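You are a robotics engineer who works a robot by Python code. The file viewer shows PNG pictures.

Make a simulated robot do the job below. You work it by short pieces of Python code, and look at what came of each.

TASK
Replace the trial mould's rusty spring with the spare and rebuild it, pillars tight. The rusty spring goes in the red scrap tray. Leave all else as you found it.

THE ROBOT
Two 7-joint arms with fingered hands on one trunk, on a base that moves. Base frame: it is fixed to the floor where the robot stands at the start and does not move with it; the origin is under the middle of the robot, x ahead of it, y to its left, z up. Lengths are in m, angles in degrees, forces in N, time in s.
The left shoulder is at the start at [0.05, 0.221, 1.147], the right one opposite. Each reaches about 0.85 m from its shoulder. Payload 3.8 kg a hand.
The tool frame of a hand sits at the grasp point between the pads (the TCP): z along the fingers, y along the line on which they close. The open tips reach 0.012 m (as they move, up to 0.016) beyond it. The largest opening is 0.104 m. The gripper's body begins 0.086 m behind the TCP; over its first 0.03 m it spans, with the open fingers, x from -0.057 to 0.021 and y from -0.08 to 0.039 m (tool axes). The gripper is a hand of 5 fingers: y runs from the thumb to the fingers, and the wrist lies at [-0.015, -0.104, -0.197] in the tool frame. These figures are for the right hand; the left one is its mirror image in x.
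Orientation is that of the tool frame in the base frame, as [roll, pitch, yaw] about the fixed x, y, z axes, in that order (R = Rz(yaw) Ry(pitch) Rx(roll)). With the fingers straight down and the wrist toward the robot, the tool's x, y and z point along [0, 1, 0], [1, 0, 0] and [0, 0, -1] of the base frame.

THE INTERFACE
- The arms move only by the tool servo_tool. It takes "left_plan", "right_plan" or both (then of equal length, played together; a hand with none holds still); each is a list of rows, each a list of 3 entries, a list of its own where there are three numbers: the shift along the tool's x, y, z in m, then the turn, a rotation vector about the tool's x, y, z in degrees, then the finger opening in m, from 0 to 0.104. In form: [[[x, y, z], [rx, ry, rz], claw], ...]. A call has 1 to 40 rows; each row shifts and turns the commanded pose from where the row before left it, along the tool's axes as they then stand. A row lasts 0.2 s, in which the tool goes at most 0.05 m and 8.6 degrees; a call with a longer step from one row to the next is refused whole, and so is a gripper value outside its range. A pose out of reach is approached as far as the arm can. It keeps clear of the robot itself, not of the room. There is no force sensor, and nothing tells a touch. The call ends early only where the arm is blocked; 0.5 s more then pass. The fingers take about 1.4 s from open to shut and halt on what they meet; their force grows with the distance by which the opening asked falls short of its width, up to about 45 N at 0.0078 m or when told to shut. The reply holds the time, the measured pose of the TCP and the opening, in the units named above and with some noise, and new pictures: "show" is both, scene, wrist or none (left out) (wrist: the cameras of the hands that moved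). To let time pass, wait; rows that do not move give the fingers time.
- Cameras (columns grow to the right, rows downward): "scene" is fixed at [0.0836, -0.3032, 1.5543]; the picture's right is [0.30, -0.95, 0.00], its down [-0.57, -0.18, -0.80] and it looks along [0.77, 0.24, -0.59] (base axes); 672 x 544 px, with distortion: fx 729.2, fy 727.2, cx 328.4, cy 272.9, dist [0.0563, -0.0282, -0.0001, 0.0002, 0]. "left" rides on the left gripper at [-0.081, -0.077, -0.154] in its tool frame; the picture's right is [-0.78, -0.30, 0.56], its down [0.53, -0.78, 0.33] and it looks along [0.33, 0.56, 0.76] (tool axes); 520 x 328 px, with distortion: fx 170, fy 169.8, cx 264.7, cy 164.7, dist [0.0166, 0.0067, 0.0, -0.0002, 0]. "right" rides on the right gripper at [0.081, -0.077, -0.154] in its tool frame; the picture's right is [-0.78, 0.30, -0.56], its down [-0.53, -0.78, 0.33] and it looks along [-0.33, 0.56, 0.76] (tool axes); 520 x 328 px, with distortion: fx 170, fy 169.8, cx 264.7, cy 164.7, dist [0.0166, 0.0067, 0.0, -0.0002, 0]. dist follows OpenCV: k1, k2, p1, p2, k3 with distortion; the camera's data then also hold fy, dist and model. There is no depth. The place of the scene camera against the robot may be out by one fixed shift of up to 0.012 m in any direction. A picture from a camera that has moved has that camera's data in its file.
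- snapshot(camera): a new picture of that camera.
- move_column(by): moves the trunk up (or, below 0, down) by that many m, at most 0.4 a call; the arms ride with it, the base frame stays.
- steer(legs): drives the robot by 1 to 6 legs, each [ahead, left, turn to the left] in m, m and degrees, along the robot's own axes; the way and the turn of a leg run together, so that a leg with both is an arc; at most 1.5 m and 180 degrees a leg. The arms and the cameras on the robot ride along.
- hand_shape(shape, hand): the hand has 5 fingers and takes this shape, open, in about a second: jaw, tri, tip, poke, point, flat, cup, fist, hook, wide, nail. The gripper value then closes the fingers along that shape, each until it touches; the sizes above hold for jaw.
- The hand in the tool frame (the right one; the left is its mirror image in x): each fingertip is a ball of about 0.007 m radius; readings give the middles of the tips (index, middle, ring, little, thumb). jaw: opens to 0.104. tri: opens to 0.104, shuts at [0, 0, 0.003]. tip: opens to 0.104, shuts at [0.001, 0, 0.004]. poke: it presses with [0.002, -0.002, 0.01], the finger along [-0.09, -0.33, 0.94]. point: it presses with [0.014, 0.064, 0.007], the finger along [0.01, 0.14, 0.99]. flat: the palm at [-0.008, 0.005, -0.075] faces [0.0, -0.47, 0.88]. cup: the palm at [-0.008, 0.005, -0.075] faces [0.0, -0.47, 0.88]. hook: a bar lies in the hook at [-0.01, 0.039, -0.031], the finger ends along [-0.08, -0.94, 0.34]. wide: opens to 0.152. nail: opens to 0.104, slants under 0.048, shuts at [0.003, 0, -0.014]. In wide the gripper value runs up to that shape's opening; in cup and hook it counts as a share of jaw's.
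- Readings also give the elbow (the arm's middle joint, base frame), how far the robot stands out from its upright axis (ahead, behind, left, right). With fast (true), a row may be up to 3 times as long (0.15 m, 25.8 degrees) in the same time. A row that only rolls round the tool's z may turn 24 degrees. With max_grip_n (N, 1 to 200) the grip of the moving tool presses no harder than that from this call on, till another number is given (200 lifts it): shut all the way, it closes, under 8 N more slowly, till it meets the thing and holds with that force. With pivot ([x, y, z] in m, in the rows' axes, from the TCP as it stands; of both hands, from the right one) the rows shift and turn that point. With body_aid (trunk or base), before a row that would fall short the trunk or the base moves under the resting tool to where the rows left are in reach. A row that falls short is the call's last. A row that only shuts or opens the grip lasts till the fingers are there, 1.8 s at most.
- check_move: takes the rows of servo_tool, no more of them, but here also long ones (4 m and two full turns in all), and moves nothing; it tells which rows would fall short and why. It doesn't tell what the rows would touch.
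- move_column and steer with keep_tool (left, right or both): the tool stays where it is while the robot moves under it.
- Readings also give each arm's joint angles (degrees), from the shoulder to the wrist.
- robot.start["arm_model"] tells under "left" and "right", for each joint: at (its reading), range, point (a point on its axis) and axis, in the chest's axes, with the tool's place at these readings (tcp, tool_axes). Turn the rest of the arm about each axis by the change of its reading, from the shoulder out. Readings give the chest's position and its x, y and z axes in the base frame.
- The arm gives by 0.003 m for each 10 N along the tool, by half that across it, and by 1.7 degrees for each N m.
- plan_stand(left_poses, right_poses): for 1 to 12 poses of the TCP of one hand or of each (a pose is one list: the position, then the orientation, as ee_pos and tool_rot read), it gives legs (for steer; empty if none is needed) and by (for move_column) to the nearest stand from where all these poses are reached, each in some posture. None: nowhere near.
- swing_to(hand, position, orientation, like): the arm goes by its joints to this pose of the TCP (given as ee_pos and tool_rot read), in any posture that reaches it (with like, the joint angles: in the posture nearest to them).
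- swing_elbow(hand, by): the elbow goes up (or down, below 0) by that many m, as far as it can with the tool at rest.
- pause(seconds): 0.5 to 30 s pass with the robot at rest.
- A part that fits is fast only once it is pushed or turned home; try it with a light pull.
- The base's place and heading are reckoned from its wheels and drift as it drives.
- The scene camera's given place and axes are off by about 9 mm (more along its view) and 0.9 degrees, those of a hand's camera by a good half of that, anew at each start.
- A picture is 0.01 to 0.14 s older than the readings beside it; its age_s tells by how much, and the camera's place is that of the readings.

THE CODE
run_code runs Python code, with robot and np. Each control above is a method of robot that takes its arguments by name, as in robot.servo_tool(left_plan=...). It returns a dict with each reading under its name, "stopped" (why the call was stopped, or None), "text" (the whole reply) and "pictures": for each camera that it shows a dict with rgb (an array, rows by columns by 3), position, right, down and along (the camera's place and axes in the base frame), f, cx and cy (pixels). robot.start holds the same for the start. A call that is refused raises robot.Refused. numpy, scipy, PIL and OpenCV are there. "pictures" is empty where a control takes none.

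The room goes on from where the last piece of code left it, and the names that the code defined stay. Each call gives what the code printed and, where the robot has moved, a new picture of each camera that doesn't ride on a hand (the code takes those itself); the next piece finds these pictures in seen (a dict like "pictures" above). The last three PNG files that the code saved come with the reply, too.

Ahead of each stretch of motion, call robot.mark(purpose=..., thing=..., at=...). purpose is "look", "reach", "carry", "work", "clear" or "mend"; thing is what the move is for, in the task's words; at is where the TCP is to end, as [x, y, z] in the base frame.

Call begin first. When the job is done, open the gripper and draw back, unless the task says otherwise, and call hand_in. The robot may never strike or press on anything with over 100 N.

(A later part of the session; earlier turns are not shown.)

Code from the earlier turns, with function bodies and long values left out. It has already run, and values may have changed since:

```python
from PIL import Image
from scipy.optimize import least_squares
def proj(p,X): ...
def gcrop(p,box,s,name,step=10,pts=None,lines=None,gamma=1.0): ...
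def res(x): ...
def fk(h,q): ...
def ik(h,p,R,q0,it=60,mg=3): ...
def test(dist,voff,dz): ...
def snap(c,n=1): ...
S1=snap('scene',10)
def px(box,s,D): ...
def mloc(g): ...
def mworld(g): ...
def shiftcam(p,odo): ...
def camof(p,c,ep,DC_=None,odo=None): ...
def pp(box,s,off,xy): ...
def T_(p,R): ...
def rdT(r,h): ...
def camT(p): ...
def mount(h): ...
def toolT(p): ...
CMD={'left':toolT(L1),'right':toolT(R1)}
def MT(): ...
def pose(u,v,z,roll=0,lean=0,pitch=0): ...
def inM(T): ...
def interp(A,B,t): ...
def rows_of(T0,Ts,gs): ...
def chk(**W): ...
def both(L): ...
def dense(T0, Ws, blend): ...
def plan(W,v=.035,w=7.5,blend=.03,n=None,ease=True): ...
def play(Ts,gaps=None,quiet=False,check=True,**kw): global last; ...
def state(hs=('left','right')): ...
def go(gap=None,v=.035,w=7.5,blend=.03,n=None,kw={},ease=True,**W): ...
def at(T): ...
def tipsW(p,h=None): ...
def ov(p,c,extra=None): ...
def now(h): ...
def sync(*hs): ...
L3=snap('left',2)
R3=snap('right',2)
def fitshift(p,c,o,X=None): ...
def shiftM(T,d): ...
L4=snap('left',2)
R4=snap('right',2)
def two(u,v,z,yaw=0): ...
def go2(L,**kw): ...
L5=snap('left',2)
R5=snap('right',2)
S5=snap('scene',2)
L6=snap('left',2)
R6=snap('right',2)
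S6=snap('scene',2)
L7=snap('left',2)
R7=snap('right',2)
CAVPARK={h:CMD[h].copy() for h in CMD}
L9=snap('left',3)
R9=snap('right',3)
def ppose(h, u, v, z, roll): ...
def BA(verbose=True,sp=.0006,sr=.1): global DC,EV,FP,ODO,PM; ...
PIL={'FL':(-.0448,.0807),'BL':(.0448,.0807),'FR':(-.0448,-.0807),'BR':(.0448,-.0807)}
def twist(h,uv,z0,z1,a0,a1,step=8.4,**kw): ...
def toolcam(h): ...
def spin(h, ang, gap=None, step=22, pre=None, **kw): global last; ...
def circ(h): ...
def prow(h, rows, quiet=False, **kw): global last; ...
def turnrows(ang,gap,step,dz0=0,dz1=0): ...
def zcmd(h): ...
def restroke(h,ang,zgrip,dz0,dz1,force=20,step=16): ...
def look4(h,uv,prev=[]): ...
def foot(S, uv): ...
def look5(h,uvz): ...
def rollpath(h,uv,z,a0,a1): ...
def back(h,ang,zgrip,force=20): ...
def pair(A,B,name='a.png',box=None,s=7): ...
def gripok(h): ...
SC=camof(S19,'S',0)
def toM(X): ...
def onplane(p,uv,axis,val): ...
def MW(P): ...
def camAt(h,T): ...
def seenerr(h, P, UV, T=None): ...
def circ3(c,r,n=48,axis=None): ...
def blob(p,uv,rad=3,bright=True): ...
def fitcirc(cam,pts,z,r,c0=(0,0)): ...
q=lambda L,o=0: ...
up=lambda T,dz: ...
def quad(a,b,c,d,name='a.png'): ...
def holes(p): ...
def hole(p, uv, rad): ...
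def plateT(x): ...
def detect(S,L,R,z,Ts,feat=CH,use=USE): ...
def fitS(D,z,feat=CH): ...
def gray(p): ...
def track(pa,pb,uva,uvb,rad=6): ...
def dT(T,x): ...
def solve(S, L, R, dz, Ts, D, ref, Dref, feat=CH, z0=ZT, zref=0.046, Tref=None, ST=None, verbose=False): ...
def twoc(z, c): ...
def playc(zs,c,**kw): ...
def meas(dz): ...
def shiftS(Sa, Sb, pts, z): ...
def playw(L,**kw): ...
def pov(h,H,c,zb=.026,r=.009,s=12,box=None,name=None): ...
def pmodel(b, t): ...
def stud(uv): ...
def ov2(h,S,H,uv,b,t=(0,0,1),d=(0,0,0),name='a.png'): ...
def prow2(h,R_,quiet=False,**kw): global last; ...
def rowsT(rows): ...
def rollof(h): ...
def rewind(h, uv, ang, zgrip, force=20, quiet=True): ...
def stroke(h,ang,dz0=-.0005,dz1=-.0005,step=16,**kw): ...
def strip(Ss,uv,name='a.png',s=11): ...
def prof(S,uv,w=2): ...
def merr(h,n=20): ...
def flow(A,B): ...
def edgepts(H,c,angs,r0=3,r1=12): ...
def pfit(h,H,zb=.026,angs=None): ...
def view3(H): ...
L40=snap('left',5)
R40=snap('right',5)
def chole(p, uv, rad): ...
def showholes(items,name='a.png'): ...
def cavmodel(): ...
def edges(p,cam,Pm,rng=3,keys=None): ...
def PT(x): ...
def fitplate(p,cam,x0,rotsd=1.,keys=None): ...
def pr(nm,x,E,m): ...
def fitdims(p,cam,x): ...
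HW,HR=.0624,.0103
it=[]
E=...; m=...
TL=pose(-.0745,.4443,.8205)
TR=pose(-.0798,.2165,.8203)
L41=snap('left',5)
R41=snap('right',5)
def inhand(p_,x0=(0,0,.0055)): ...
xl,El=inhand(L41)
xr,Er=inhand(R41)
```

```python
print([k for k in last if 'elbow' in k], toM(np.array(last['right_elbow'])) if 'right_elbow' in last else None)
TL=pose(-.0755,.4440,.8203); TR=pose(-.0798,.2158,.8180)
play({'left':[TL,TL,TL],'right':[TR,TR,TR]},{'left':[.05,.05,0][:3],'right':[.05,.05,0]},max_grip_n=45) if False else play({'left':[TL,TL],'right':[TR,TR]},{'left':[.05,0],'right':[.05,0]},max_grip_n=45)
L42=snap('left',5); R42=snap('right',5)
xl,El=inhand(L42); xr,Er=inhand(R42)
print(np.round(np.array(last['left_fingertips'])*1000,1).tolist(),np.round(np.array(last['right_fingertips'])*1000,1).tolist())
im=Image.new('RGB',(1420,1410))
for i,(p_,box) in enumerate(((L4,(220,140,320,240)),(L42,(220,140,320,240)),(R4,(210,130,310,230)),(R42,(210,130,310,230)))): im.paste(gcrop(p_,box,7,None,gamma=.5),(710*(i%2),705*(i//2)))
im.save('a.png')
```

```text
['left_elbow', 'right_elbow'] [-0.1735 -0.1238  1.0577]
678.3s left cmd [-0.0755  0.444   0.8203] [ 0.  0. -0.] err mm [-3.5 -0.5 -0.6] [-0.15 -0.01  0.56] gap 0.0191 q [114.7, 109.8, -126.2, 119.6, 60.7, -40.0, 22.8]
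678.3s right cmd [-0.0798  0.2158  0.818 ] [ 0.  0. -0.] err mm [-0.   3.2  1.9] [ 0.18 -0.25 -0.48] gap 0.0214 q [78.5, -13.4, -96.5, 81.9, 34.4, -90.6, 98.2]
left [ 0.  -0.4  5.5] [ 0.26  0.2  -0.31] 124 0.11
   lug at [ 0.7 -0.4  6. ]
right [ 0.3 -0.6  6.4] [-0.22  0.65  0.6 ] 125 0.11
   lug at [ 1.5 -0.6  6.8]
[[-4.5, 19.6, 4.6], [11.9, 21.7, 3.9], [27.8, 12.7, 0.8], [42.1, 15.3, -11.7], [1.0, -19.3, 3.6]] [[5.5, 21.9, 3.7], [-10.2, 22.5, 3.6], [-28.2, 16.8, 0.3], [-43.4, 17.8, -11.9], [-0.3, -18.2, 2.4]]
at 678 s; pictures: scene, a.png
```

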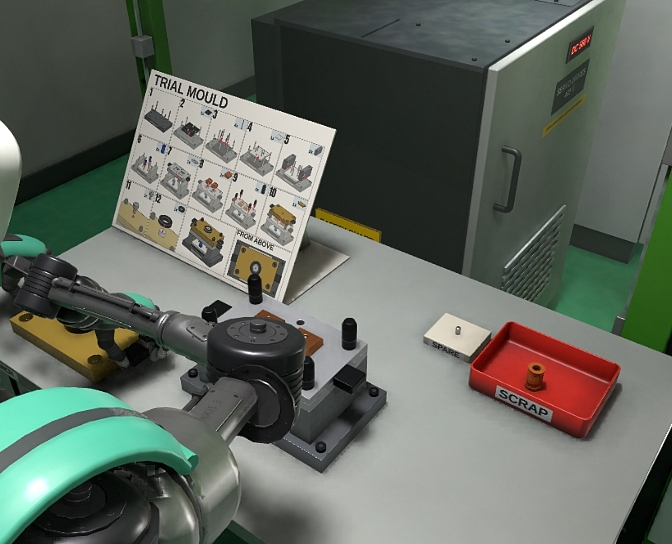

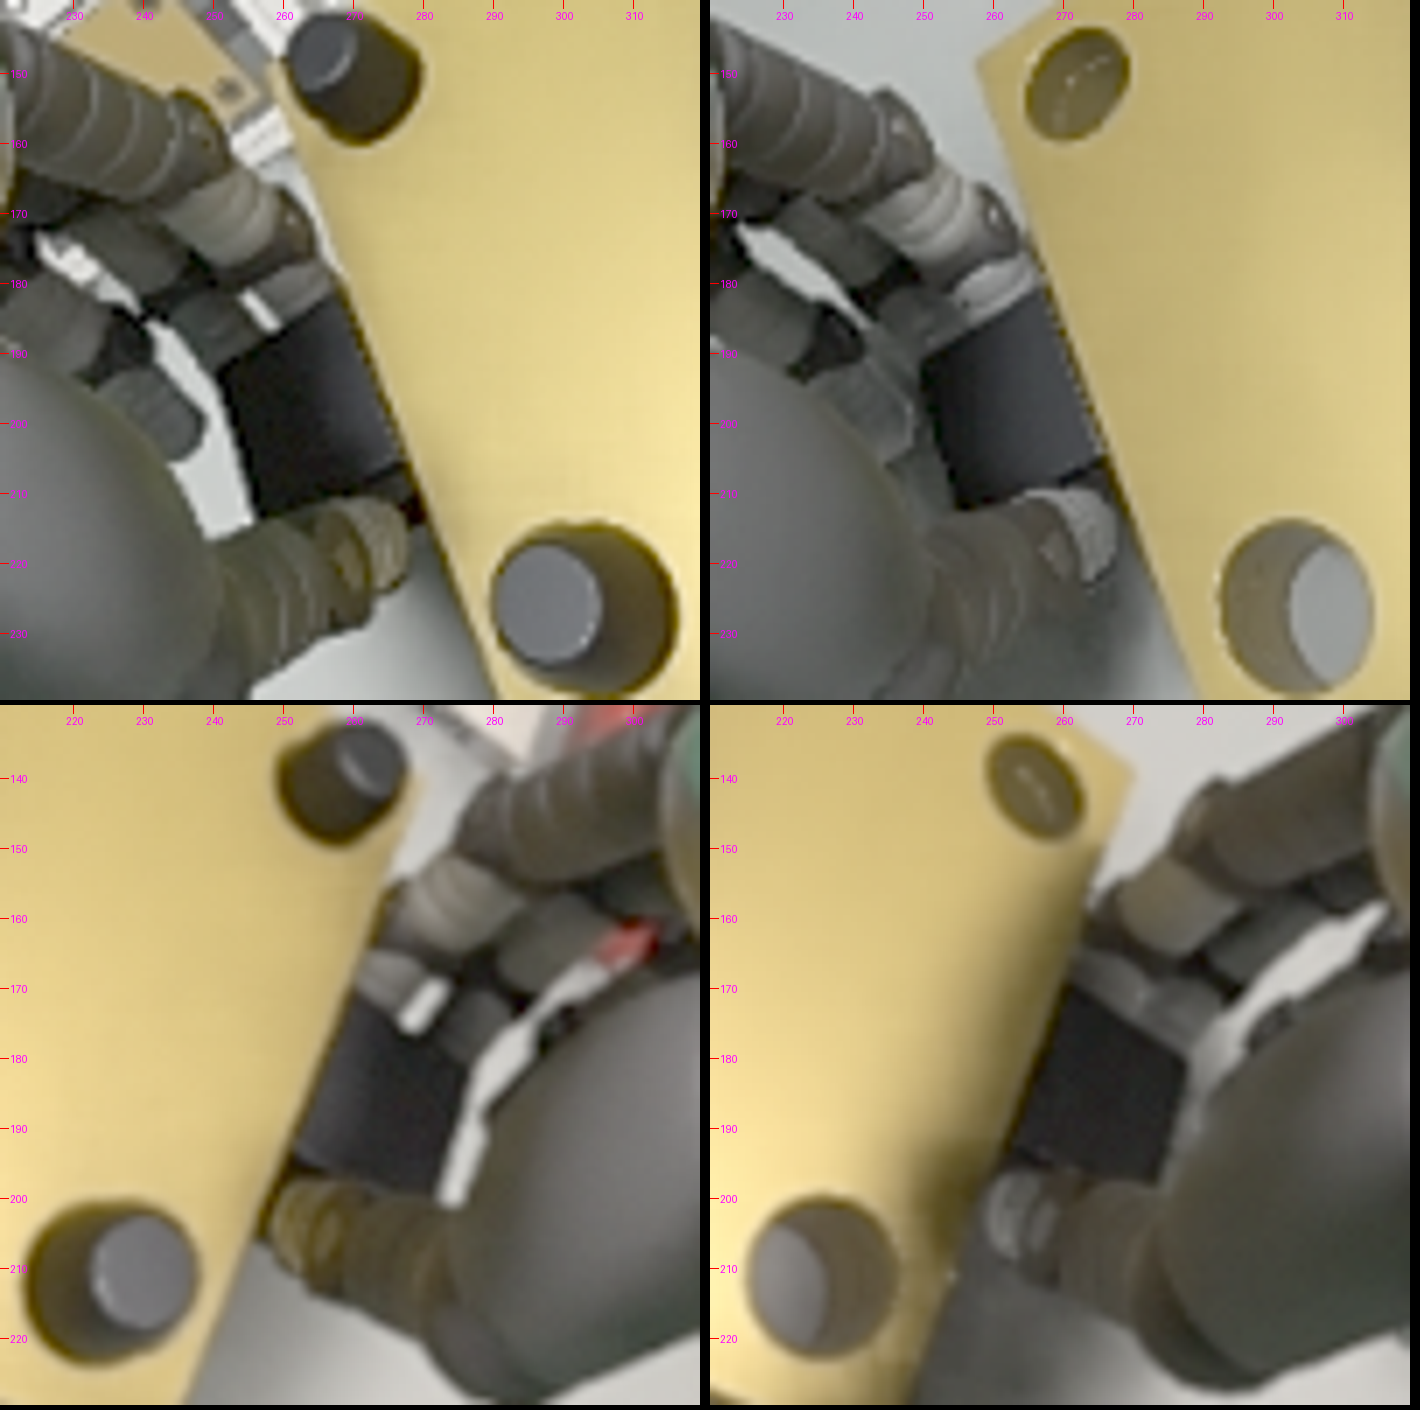

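```python
E1=twoc(.980,(0,0,0,-.6,0))
WL=[up(TL,.05),pose(-.073,.440,.975),pose(-.037,.278,.995),pose(0,.1135,.995),E1['left']]
WR=[up(TR,.051),pose(-.0795,.2125,.974),pose(-.040,.051,.995),pose(0,-.1135,.995),E1['right']]
robot.mark(purpose='carry',thing='cavity plate',at=at(E1['right']))
go(left=WL,right=WR,v=.025,blend=.03)
def cmeas(z,show=True):
    S,L,R=snap('scene',8),snap('left',5),snap('right',5)
    xs,Es,m=fitplate(S,SC,[0,0,z]); pr('scene',xs,Es,m)
    xl,El,m=fitplate(L,camAt('left',CMD['left']),[0,0,z]); pr('left ',xl,El,m)
    xr,Er,m=fitplate(R,camAt('right',CMD['right']),[0,0,z]); pr('right',xr,Er,m)
    if show:
        im=Image.new('RGB',(1560,1250))
        for i,p_ in enumerate((L,R)): im.paste(gcrop(p_,(0,0,520,328),1.5,None,step=0,gamma=.7),(780*i,0))
        im.paste(gcrop(S,(150,220,410,470),3,None,step=0,gamma=.7,pts=[e[2] for e in Es]),(0,500)); im.paste(gcrop(S,(150,220,410,470),3,None,step=0,gamma=.7),(780,500)); im.save('a.png')
    return S,L,R,xs,xl,xr
S43,L43,R43,xs,xl,xr=cmeas(.985)
```

```text
683.6s left cmd [0.     0.1135 0.98  ] [ 0.  -0.6  0. ] err mm [-0.1  0.3 -0.7] [-0.08  0.13  0.53] gap 0.0179 q [117.5, 51.1, -104.5, 125.3, 63.0, -74.8, 80.6]
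683.6s right cmd [ 0.     -0.1135  0.98  ] [ 0.  -0.6  0. ] err mm [1.5 0.4 0. ] [-0.1   0.36 -0.26] gap 0.021 q [100.0, 51.4, -86.1, 124.1, 58.2, -82.4, 73.5]
scene [  1.8  -1.6 986.1] [-0.44  0.72  0.24] 120 0.1
left  [  1.5  -0.4 985.3] [-0.21  0.82 -0.07] 123 0.1
right [  1.3  -1.6 984.8] [-0.31  0.51  0.44] 125 0.11
at 684 s; pictures: scene, a.png
```

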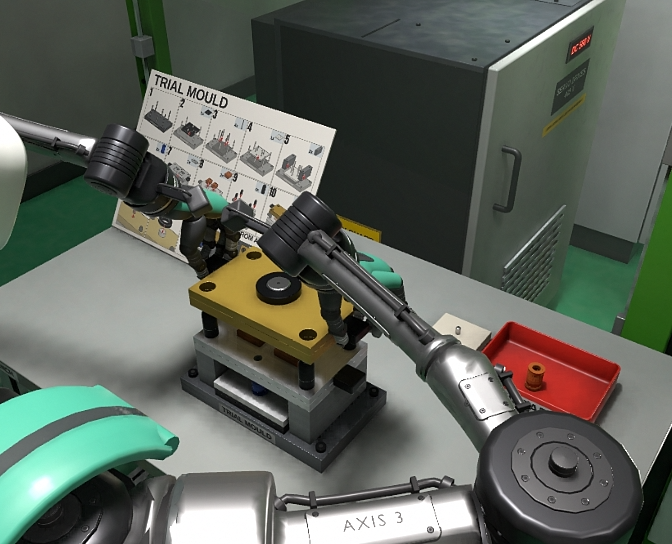

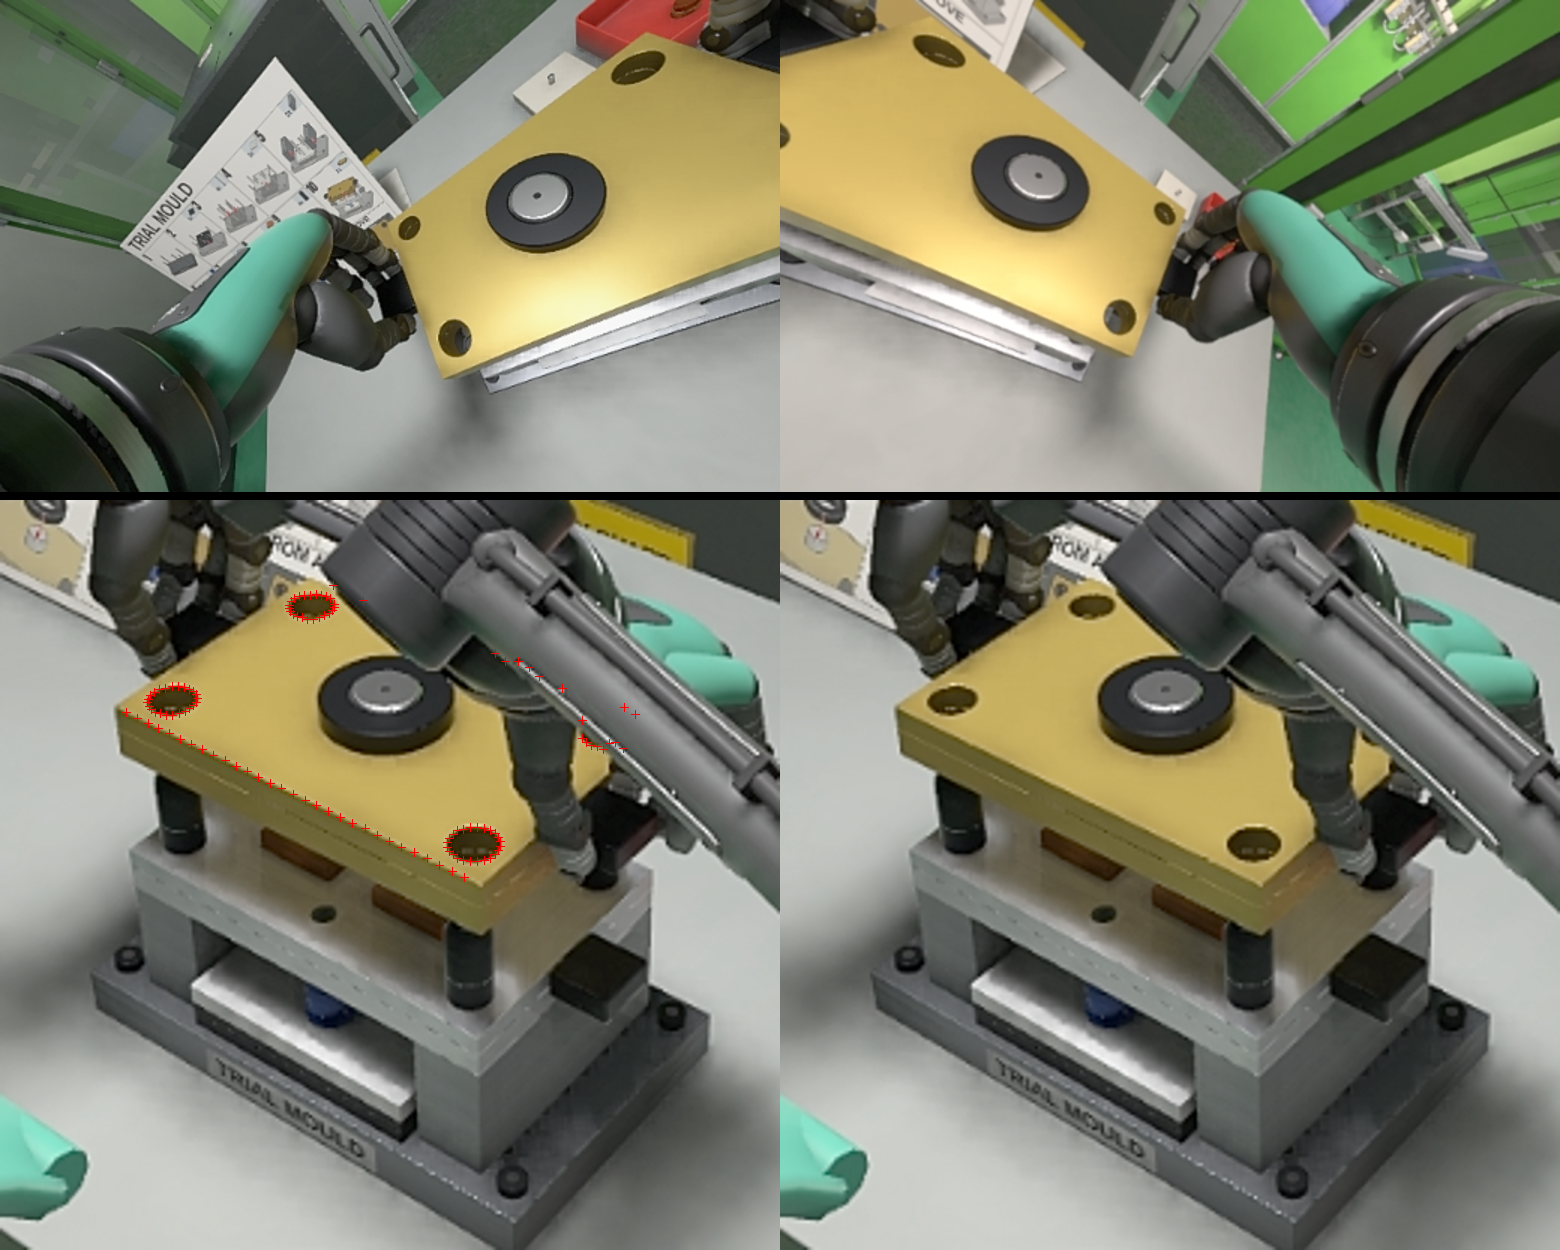

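```python
c=np.array([-.0018,.0013,.45,-1.5,-.35])
playc([.977,.9735],c)
S44,L44,R44,xs,xl,xr=cmeas(.979)
```

```text
684.5s left cmd [-0.0011  0.1148  0.9744] [ 0.5 -1.5 -0.4] err mm [ 0.7  0.7 -0.1] [-0.07  0.21  0.88] gap 0.0179 q [117.0, 51.3, -105.1, 126.3, 61.1, -74.9, 81.5]
684.5s right cmd [-0.0025 -0.1122  0.9726] [ 0.5 -1.5 -0.4] err mm [ 0.1  1.6 -0.3] [-0.08  0.14 -0.59] gap 0.021 q [98.9, 51.9, -86.7, 125.7, 55.6, -82.0, 75.9]
scene [ -0.7  -0.3 979.8] [ 0.11 -0.29 -0.09] 105 0.1
left  [ -1.    0.7 978.9] [ 0.27 -0.16 -0.65] 124 0.11
right [ -1.3  -0.2 978.4] [ 0.08 -0.01  0.45] 125 0.1
at 684 s; pictures: scene, a.png
```

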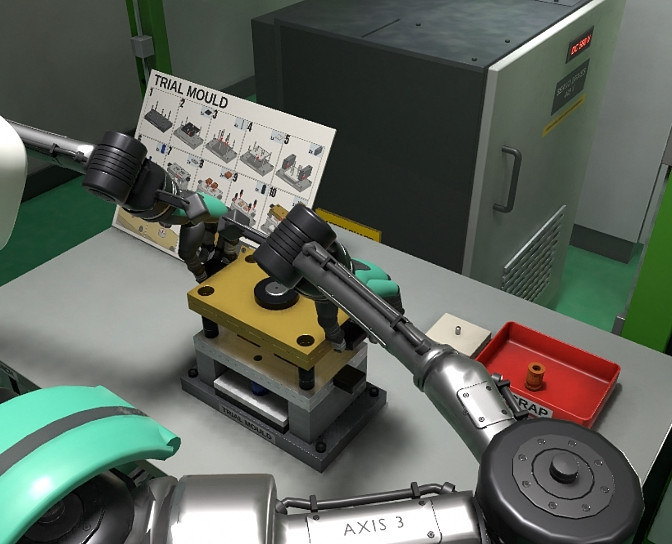

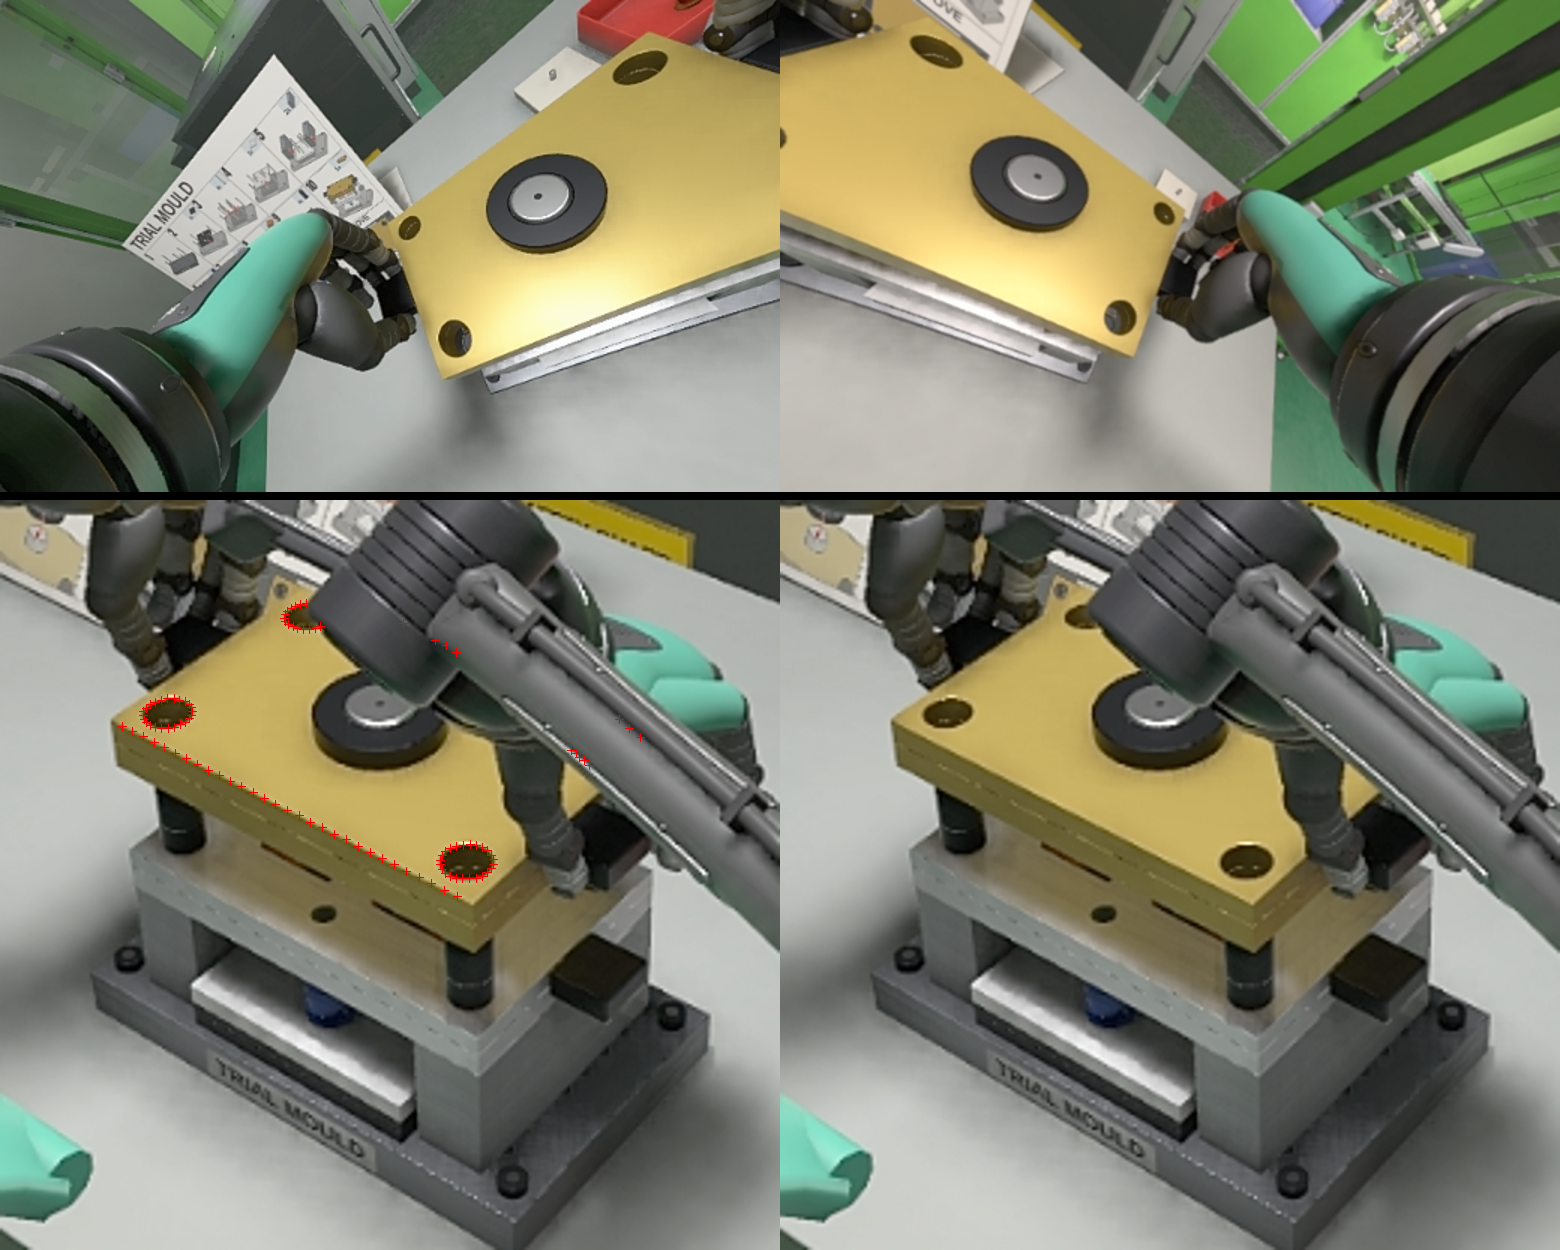

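```python
c=np.array([-.0015,.0013,.45,-1.45,-.35])
def follow(zs):
    playc(zs,c,quiet=True); S=snap('scene',8); x,E,m=fitplate(S,SC,[-.0005,-.0003,zs[-1]+.0063]); pr('z=%.4f'%zs[-1],x,E,m); lag=x[2]-zs[-1]-.0063; print('   lag mm',round(lag*1000,1)); return lag,x
for zs in ([.970,.966,.962,.959],[.956,.953,.950],[.947,.944,.9415],[.939,.9365,.934]):
    lag,x=follow(zs)
    if lag>.002 or abs(np.degrees(x[3])-.1)>.6: print('caught'); break
state()
S45,L45,R45,xs,xl,xr=cmeas(x[2])
```

```text
z=0.9590 [ -2.2  -1.8 967.1] [ 0.08 -0.14 -0.12] 109 0.09
   lag mm 1.8
z=0.9500 [ -2.7  -2.3 959. ] [ 0.27 -0.42 -0.13] 109 0.1
   lag mm 2.7
caught
686.9s left cmd [-0.0008  0.1148  0.9509] [ 0.5 -1.4 -0.4] err mm [-1.  -0.9  1.5] [0.04 0.21 0.69] gap 0.0186 q [114.4, 51.2, -106.5, 126.6, 57.4, -73.7, 83.1]
686.9s right cmd [-0.0022 -0.1122  0.9491] [ 0.5 -1.4 -0.4] err mm [0.7 1.1 0.5] [ 0.22  0.14 -0.41] gap 0.021 q [96.3, 52.0, -88.3, 125.8, 52.1, -80.3, 77.0]
scene [ -2.8  -2.4 959.1] [ 0.26 -0.41 -0.14] 108 0.1
left  [ -0.2   1.1 954.4] [ 0.56 -0.49 -0.45] 125 0.11
right [ -1.2  -0.7 955.6] [ 0.36 -0.27  0.42] 125 0.11
at 687 s; pictures: scene, a.png
```

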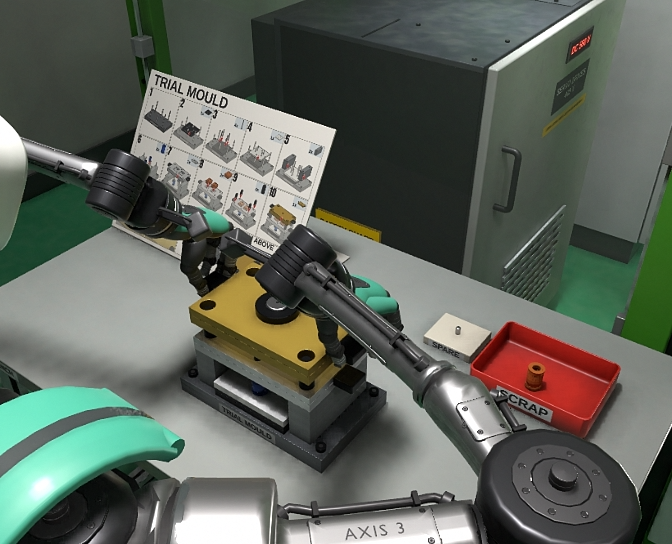

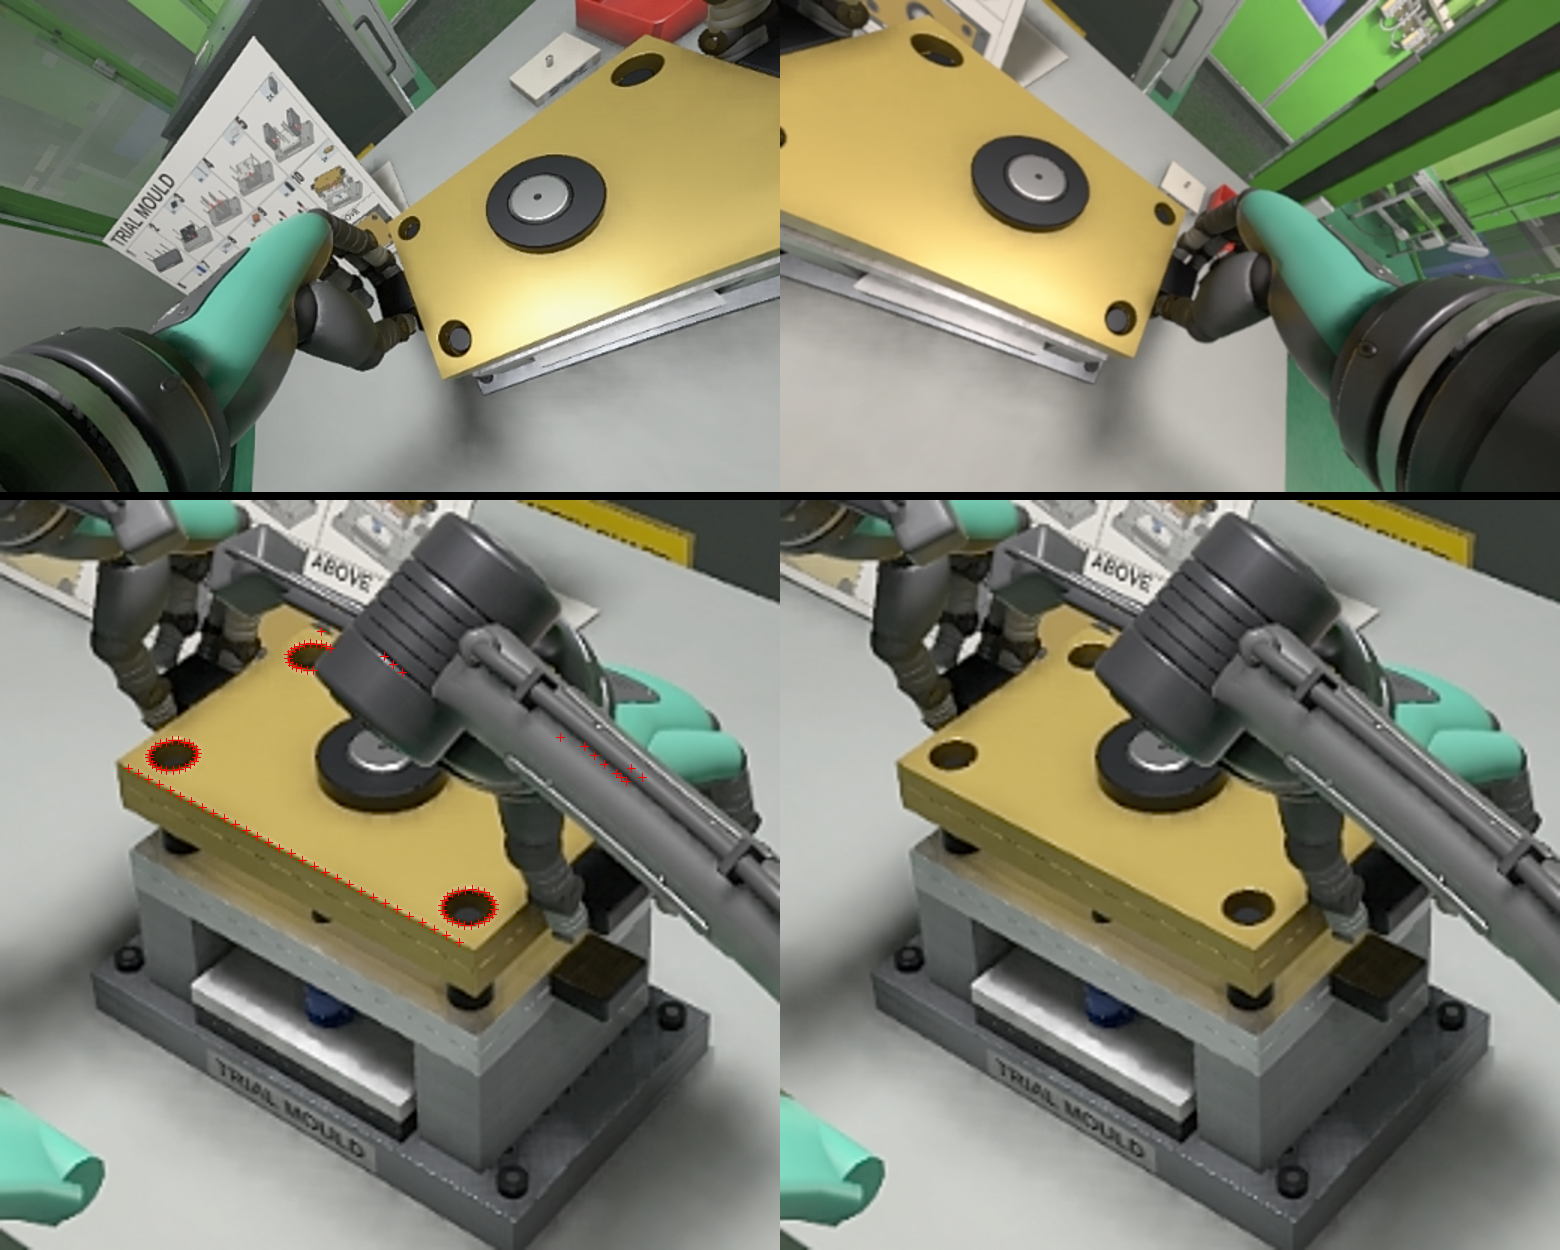

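```python
def follow(zs):
    playc(zs,c); S=snap('scene',8); x,E,m=fitplate(S,SC,[-.0005,-.0003,zs[-1]+.0063]); pr('z=%.4f'%zs[-1],x,E,m)
    d=x[:3]-toM(SC['position']); k=-(d[:2]@(x[:2]-[-.0007,-.0003]))/(d[:2]@d[:2]); y=x[:3]+k*d
    lag=y[2]-zs[-1]-.0063; print('   on the pillars',np.round(y*1000,1),'lag mm',round(lag*1000,1)); return lag,np.r_[y,x[3:]]
for zs in ([.947,.944,.9415],[.939,.9365,.934]):
    lag,x=follow(zs)
    if lag>.0025 or abs(np.degrees(x[3])-.1)>.6: print('caught'); break
S45,L45,R45,xs,xl,xr=cmeas(x[2])
```

```text
687.9s left cmd [-0.0008  0.1148  0.9424] [ 0.5 -1.4 -0.4] err mm [-0.3  0.3  1.2] [0.07 0.14 0.65] gap 0.0186 q [113.4, 51.2, -107.0, 126.5, 55.9, -73.1, 83.6]
687.9s right cmd [-0.0022 -0.1122  0.9406] [ 0.5 -1.4 -0.4] err mm [ 0.7  1.  -0.2] [ 0.23  0.08 -0.4 ] gap 0.021 q [95.3, 51.9, -88.8, 125.8, 50.7, -79.7, 77.5]
z=0.9415 [ -3.   -2.5 951.3] [ 0.15 -0.48 -0.29] 115 0.1
   on the pillars [ -0.6  -0.4 948.7] lag mm 0.9
688.9s left cmd [-0.0008  0.1148  0.9349] [ 0.5 -1.4 -0.4] err mm [-0.4 -0.9 -0.3] [-0.03  0.18  0.85] gap 0.0186 q [113.1, 50.8, -108.3, 126.4, 54.7, -72.6, 84.8]
688.9s right cmd [-0.0022 -0.1122  0.9331] [ 0.5 -1.4 -0.4] err mm [ 0.9  0.6 -0.9] [ 0.13  0.15 -0.6 ] gap 0.0211 q [94.5, 52.0, -89.4, 125.7, 49.7, -79.3, 77.9]
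z=0.9340 [ -0.7   0.1 940.5] [ 0.36 -0.87 -0.06] 104 0.11
   on the pillars [ -0.9  -0.1 940.7] lag mm 0.4
scene [ -0.8  -0.  940.7] [ 0.35 -0.85 -0.07] 103 0.11
left  [ -1.1   0.4 939.3] [ 0.47 -0.2  -0.71] 109 0.11
right [ -1.6   0.1 939.9] [-0.04 -0.01  0.36] 112 0.19
at 689 s; pictures: scene, a.png
```

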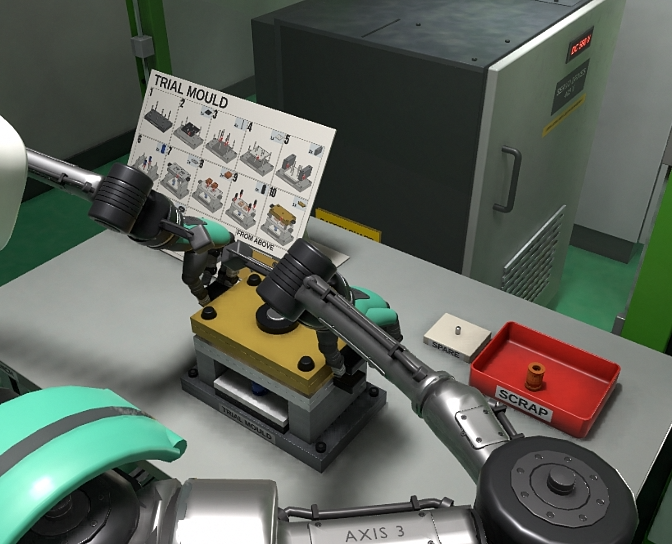

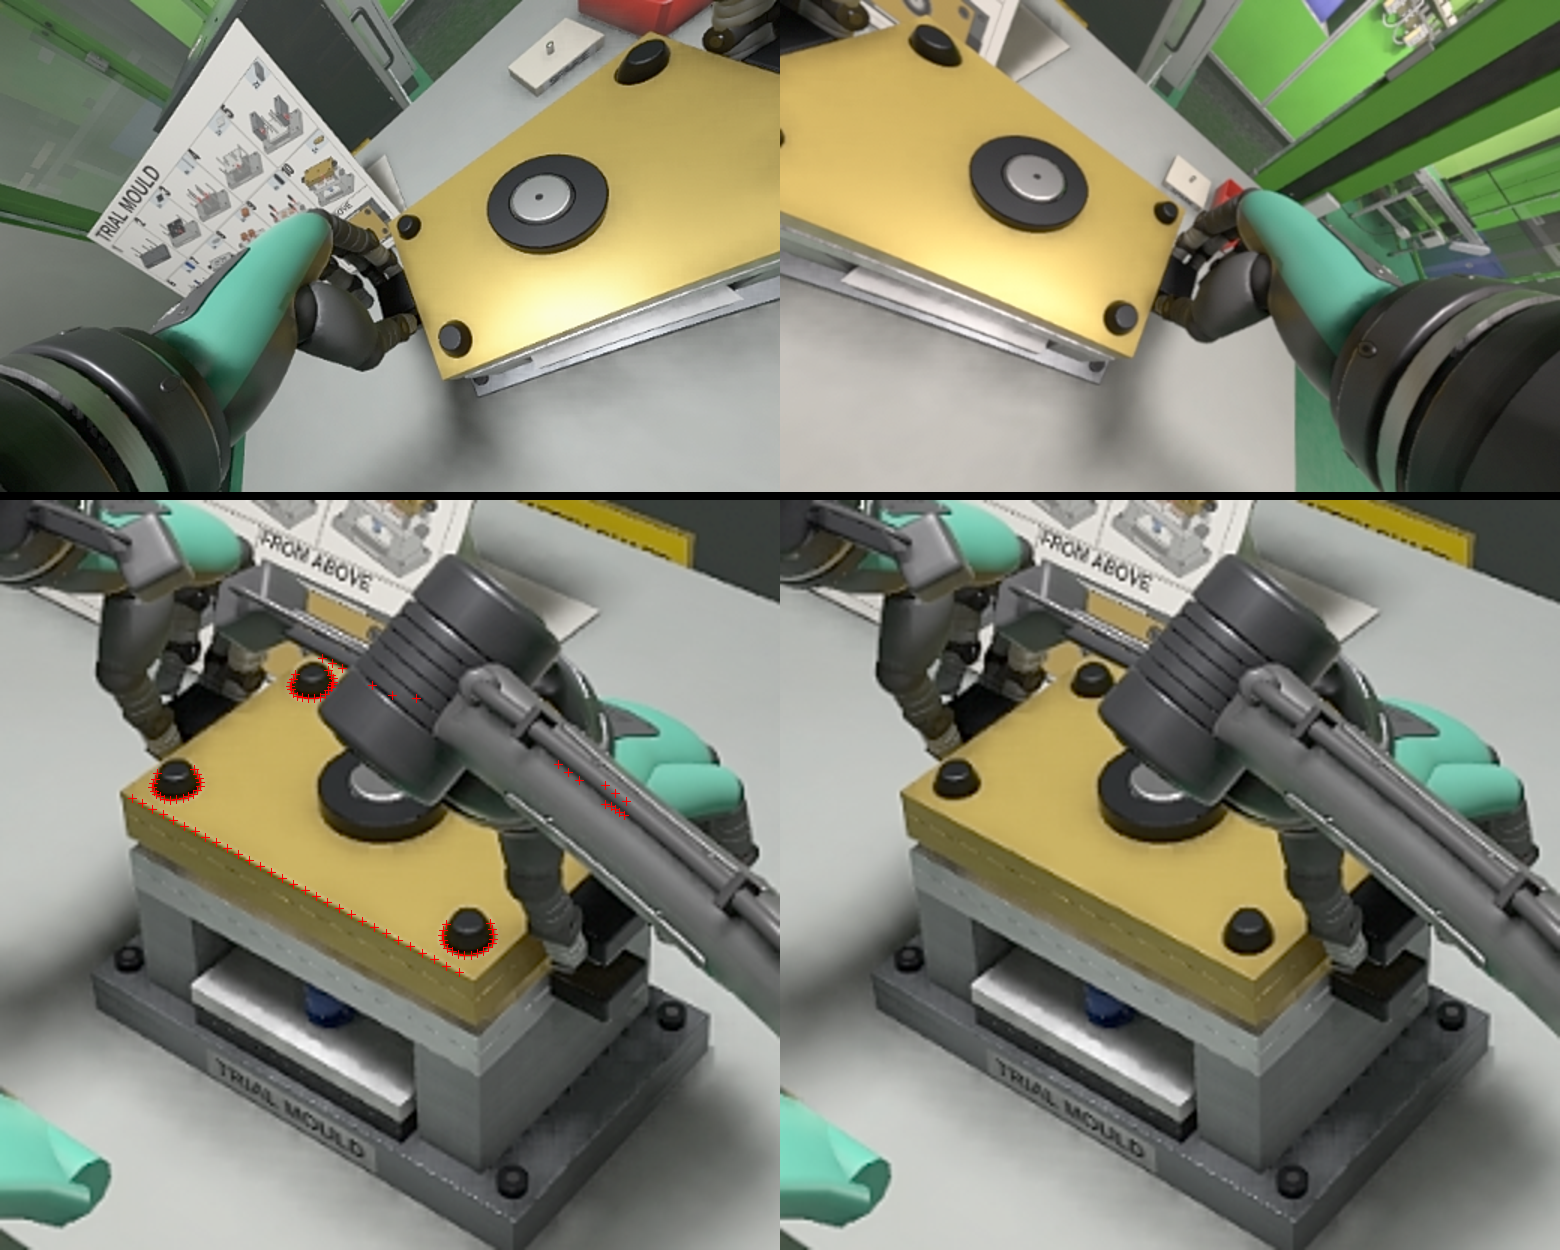

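```python
robot.mark(purpose='work',thing='cavity plate',at=at(twoc(.9235,c)['right']))
c=np.array([-.0012,.0012,.25,-.9,-.3])
playc([.931,.928,.9255,.9232],c)
S46,L46,R46,xs,xl,xr=cmeas(.934,show=False)
im=Image.new('RGB',(1560,1000))
for i,S_ in enumerate((S1,S46)): im.paste(gcrop(S_,(180,290,340,490),4.8,None,step=10,gamma=.7),(780*i,0))
im.save('a.png')
```

```text
689.8s left cmd [-0.0006  0.1147  0.9237] [ 0.3 -0.9 -0.3] err mm [-0.3  0.2  4.1] [-0.08 -0.09  0.71] gap 0.0187 q [112.1, 50.9, -108.6, 126.1, 53.8, -71.8, 84.9]
689.8s right cmd [-0.0018 -0.1123  0.9227] [ 0.3 -0.9 -0.3] err mm [0.8 0.2 4.1] [ 0.02 -0.07 -0.54] gap 0.0214 q [93.8, 51.6, -89.7, 125.0, 49.1, -78.9, 77.8]
scene [ -1.9  -1.2 935.8] [-0.05 -0.68 -0.01] 108 0.11
left  [ -0.4   0.3 928.1] [ 0.12  0.01 -0.53] 99 0.11
right [ -1.4  -0.1 928.8] [-0.14  0.23  0.53] 103 0.16
at 690 s; pictures: scene, a.png
```

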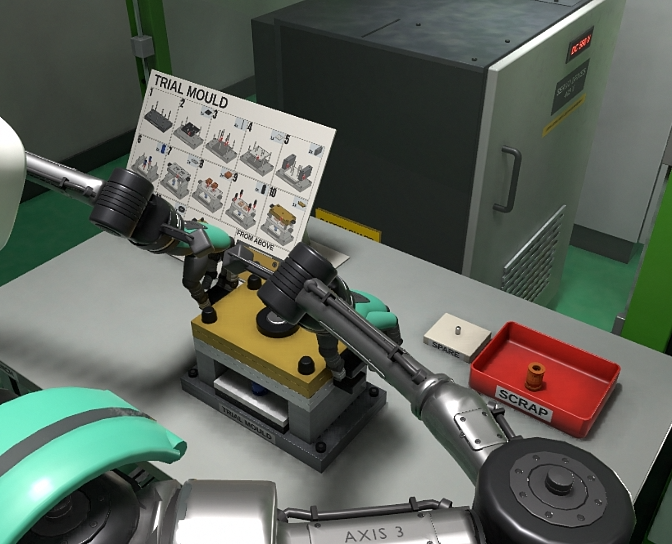

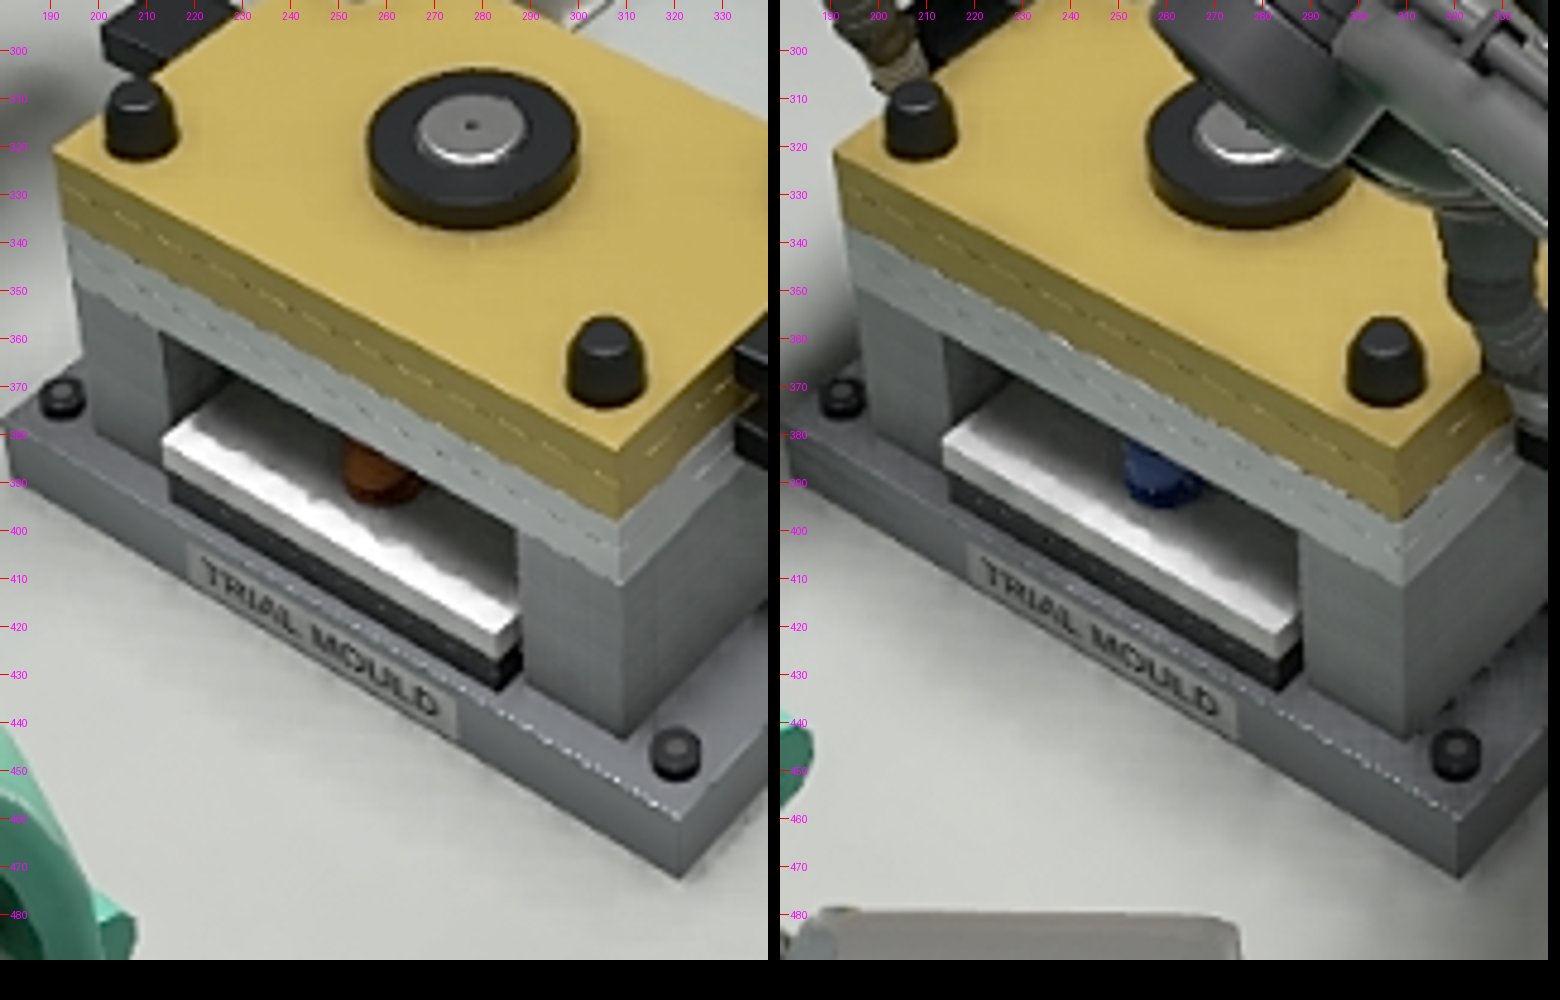

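```python
FL_=pose(-.15,.27,1.03); FR_=pose(-.15,-.30,1.03)
robot.mark(purpose='clear',thing='cavity plate',at=at(FR_))
A=twoc(.9272,c)
play({h:[A[h],A[h]] for h in A},{h:[0,.05] for h in A},quiet=True)
print(last['left_finger_gap'],last['right_finger_gap'])
PP=plan({'left':[pose(0,.118,.96),pose(-.01,.15,1.01),FL_],'right':[pose(0,-.118,.96),pose(-.01,-.15,1.01),FR_]},v=.035,blend=.025); n=len(PP['left'])
play(PP,{h:[.05]*3+[.09]*(n-3) for h in PP})
S47=snap('scene',16); L47=snap('left',4); R47=snap('right',4)
x,E,m=fitplate(S47,SC,[-.0007,-.0003,.934]); pr('now',x,E,m); x,E,m=fitplate(S1,SC,[-.0007,-.0003,.934]); pr('start',x,E,m)
im=Image.new('RGB',(1560,1000))
for i,S_ in enumerate((S1,S47)): im.paste(gcrop(S_,(175,255,395,485),3.5,None,step=10,gamma=.7),(780*i,0))
im.save('a.png')
im=Image.new('RGB',(1560,1130))
for i,S_ in enumerate((S1,S47)): im.paste(Image.fromarray(S_['rgb']).resize((776,628),Image.BICUBIC),(780*i,0))
for i,p_ in enumerate((L47,R47)): im.paste(gcrop(p_,(0,0,520,328),1.5,None,step=0,gamma=.8),(780*i,635))
im.save('b.png')
```

```text
0.0509 0.0506
NOT RUN: left hand would fall short: row 7, 8, 9, 10 (row 7: joint 4 at its end (1 is at the shoulder); short by 0.012 m and 0.0 degrees; the last pose is in reach with the trunk moved by -0.15 m; with body_aid the robot looks for a place from which the rows are in reach)
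right hand would fall short: row 8, 9, 10 (row 8: joint 4 at its end (1 is at the shoulder); short by 0.03 m and 0.0 degrees; the last pose is in reach with the trunk moved by -0.1 m; with body_aid the robot looks for a place from which the rows are in reach)
left fingertips at the last pose, as now bent (base frame): [[0.71, 0.274, 1.026], [0.715, 0.29, 1.026], [0.72, 0.306, 1.029], [0.727, 0.319, 1.042], [0.65, 0.299, 1.028]]
right fingertips at the last pose, as now bent (base frame): [[0.538, -0.256, 1.027], [0.532, -0.272, 1.027], [0.526, -0.288, 1.031], [0.523, -0.303, 1.043], [0.473, -0.241, 1.028]]
Traceback (most recent call last):
  File "code138", line 7, in <module>
    play(PP,{h:[.05]*3+[.09]*(n-3) for h in PP})
    ~~~~^^^^^^^^^^^^^^^^^^^^^^^^^^^^^^^^^^^^^^^^
  File "code11", line 37, in play
    if not t.startswith('every row is in reach'): print('NOT RUN:',t); raise RuntimeError('unreachable')
                                                                       ^^^^^^^^^^^^^^^^^^^^^^^^^^^^^^^^^
RuntimeError: unreachable
at 692 s; pictures: scene
```

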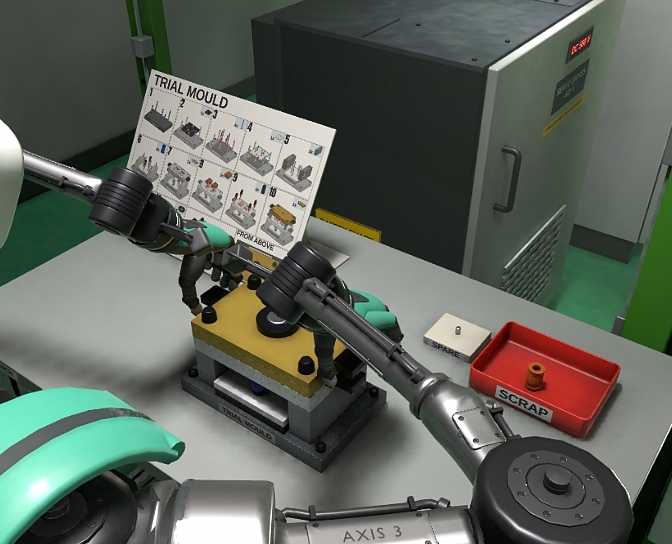

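```python
FL_=pose(-.03,.30,1.04); FR_=pose(.0,-.32,1.04)
PP=plan({'left':[pose(0,.118,.96),pose(0,.15,1.01),FL_],'right':[pose(0,-.118,.96),pose(0,-.15,1.01),FR_]},v=.035,blend=.025); n=len(PP['left'])
robot.mark(purpose='clear',thing='cavity plate',at=at(FR_))
play(PP,{h:[.05]*3+[.09]*(n-3) for h in PP})
S47=snap('scene',16); L47=snap('left',4); R47=snap('right',4)
x,E,m=fitplate(S47,SC,[-.0007,-.0003,.934]); pr('now',x,E,m); x,E,m=fitplate(S1,SC,[-.0007,-.0003,.934]); pr('start',x,E,m)
im=Image.new('RGB',(1560,820))
for i,S_ in enumerate((S1,S47)): im.paste(gcrop(S_,(175,255,395,485),3.5,None,step=10,gamma=.7),(780*i,0))
im.save('a.png')
im=Image.new('RGB',(1560,1130))
for i,S_ in enumerate((S1,S47)): im.paste(Image.fromarray(S_['rgb']).resize((776,628),Image.BICUBIC),(780*i,0))
for i,p_ in enumerate((L47,R47)): im.paste(gcrop(p_,(0,0,520,328),1.5,None,step=0,gamma=.8),(780*i,635))
im.save('b.png')
```

```text
694.3s left cmd [-0.03  0.3   1.04] [ 0.  0. -0.] err mm [-1.6  1.   1.2] [-0.05 -0.04  0.37] gap 0.0882 q [121.3, 87.4, -96.6, 129.1, 75.9, -75.3, 44.6]
694.3s right cmd [ 0.   -0.32  1.04] [ 0.  0. -0.] err mm [-2.2  0.1  1.5] [ 0.04  0.09 -0.43] gap 0.0918 q [98.1, 82.9, -74.5, 120.0, 75.5, -74.0, 38.4]
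now [ -0.8  -0.  934.1] [ 0.13 -0.33  0.08] 136 0.1
start [ -0.8  -0.3 933.9] [ 0.13 -0.35 -0.13] 135 0.11
at 694 s; pictures: scene, a.png, b.png
```

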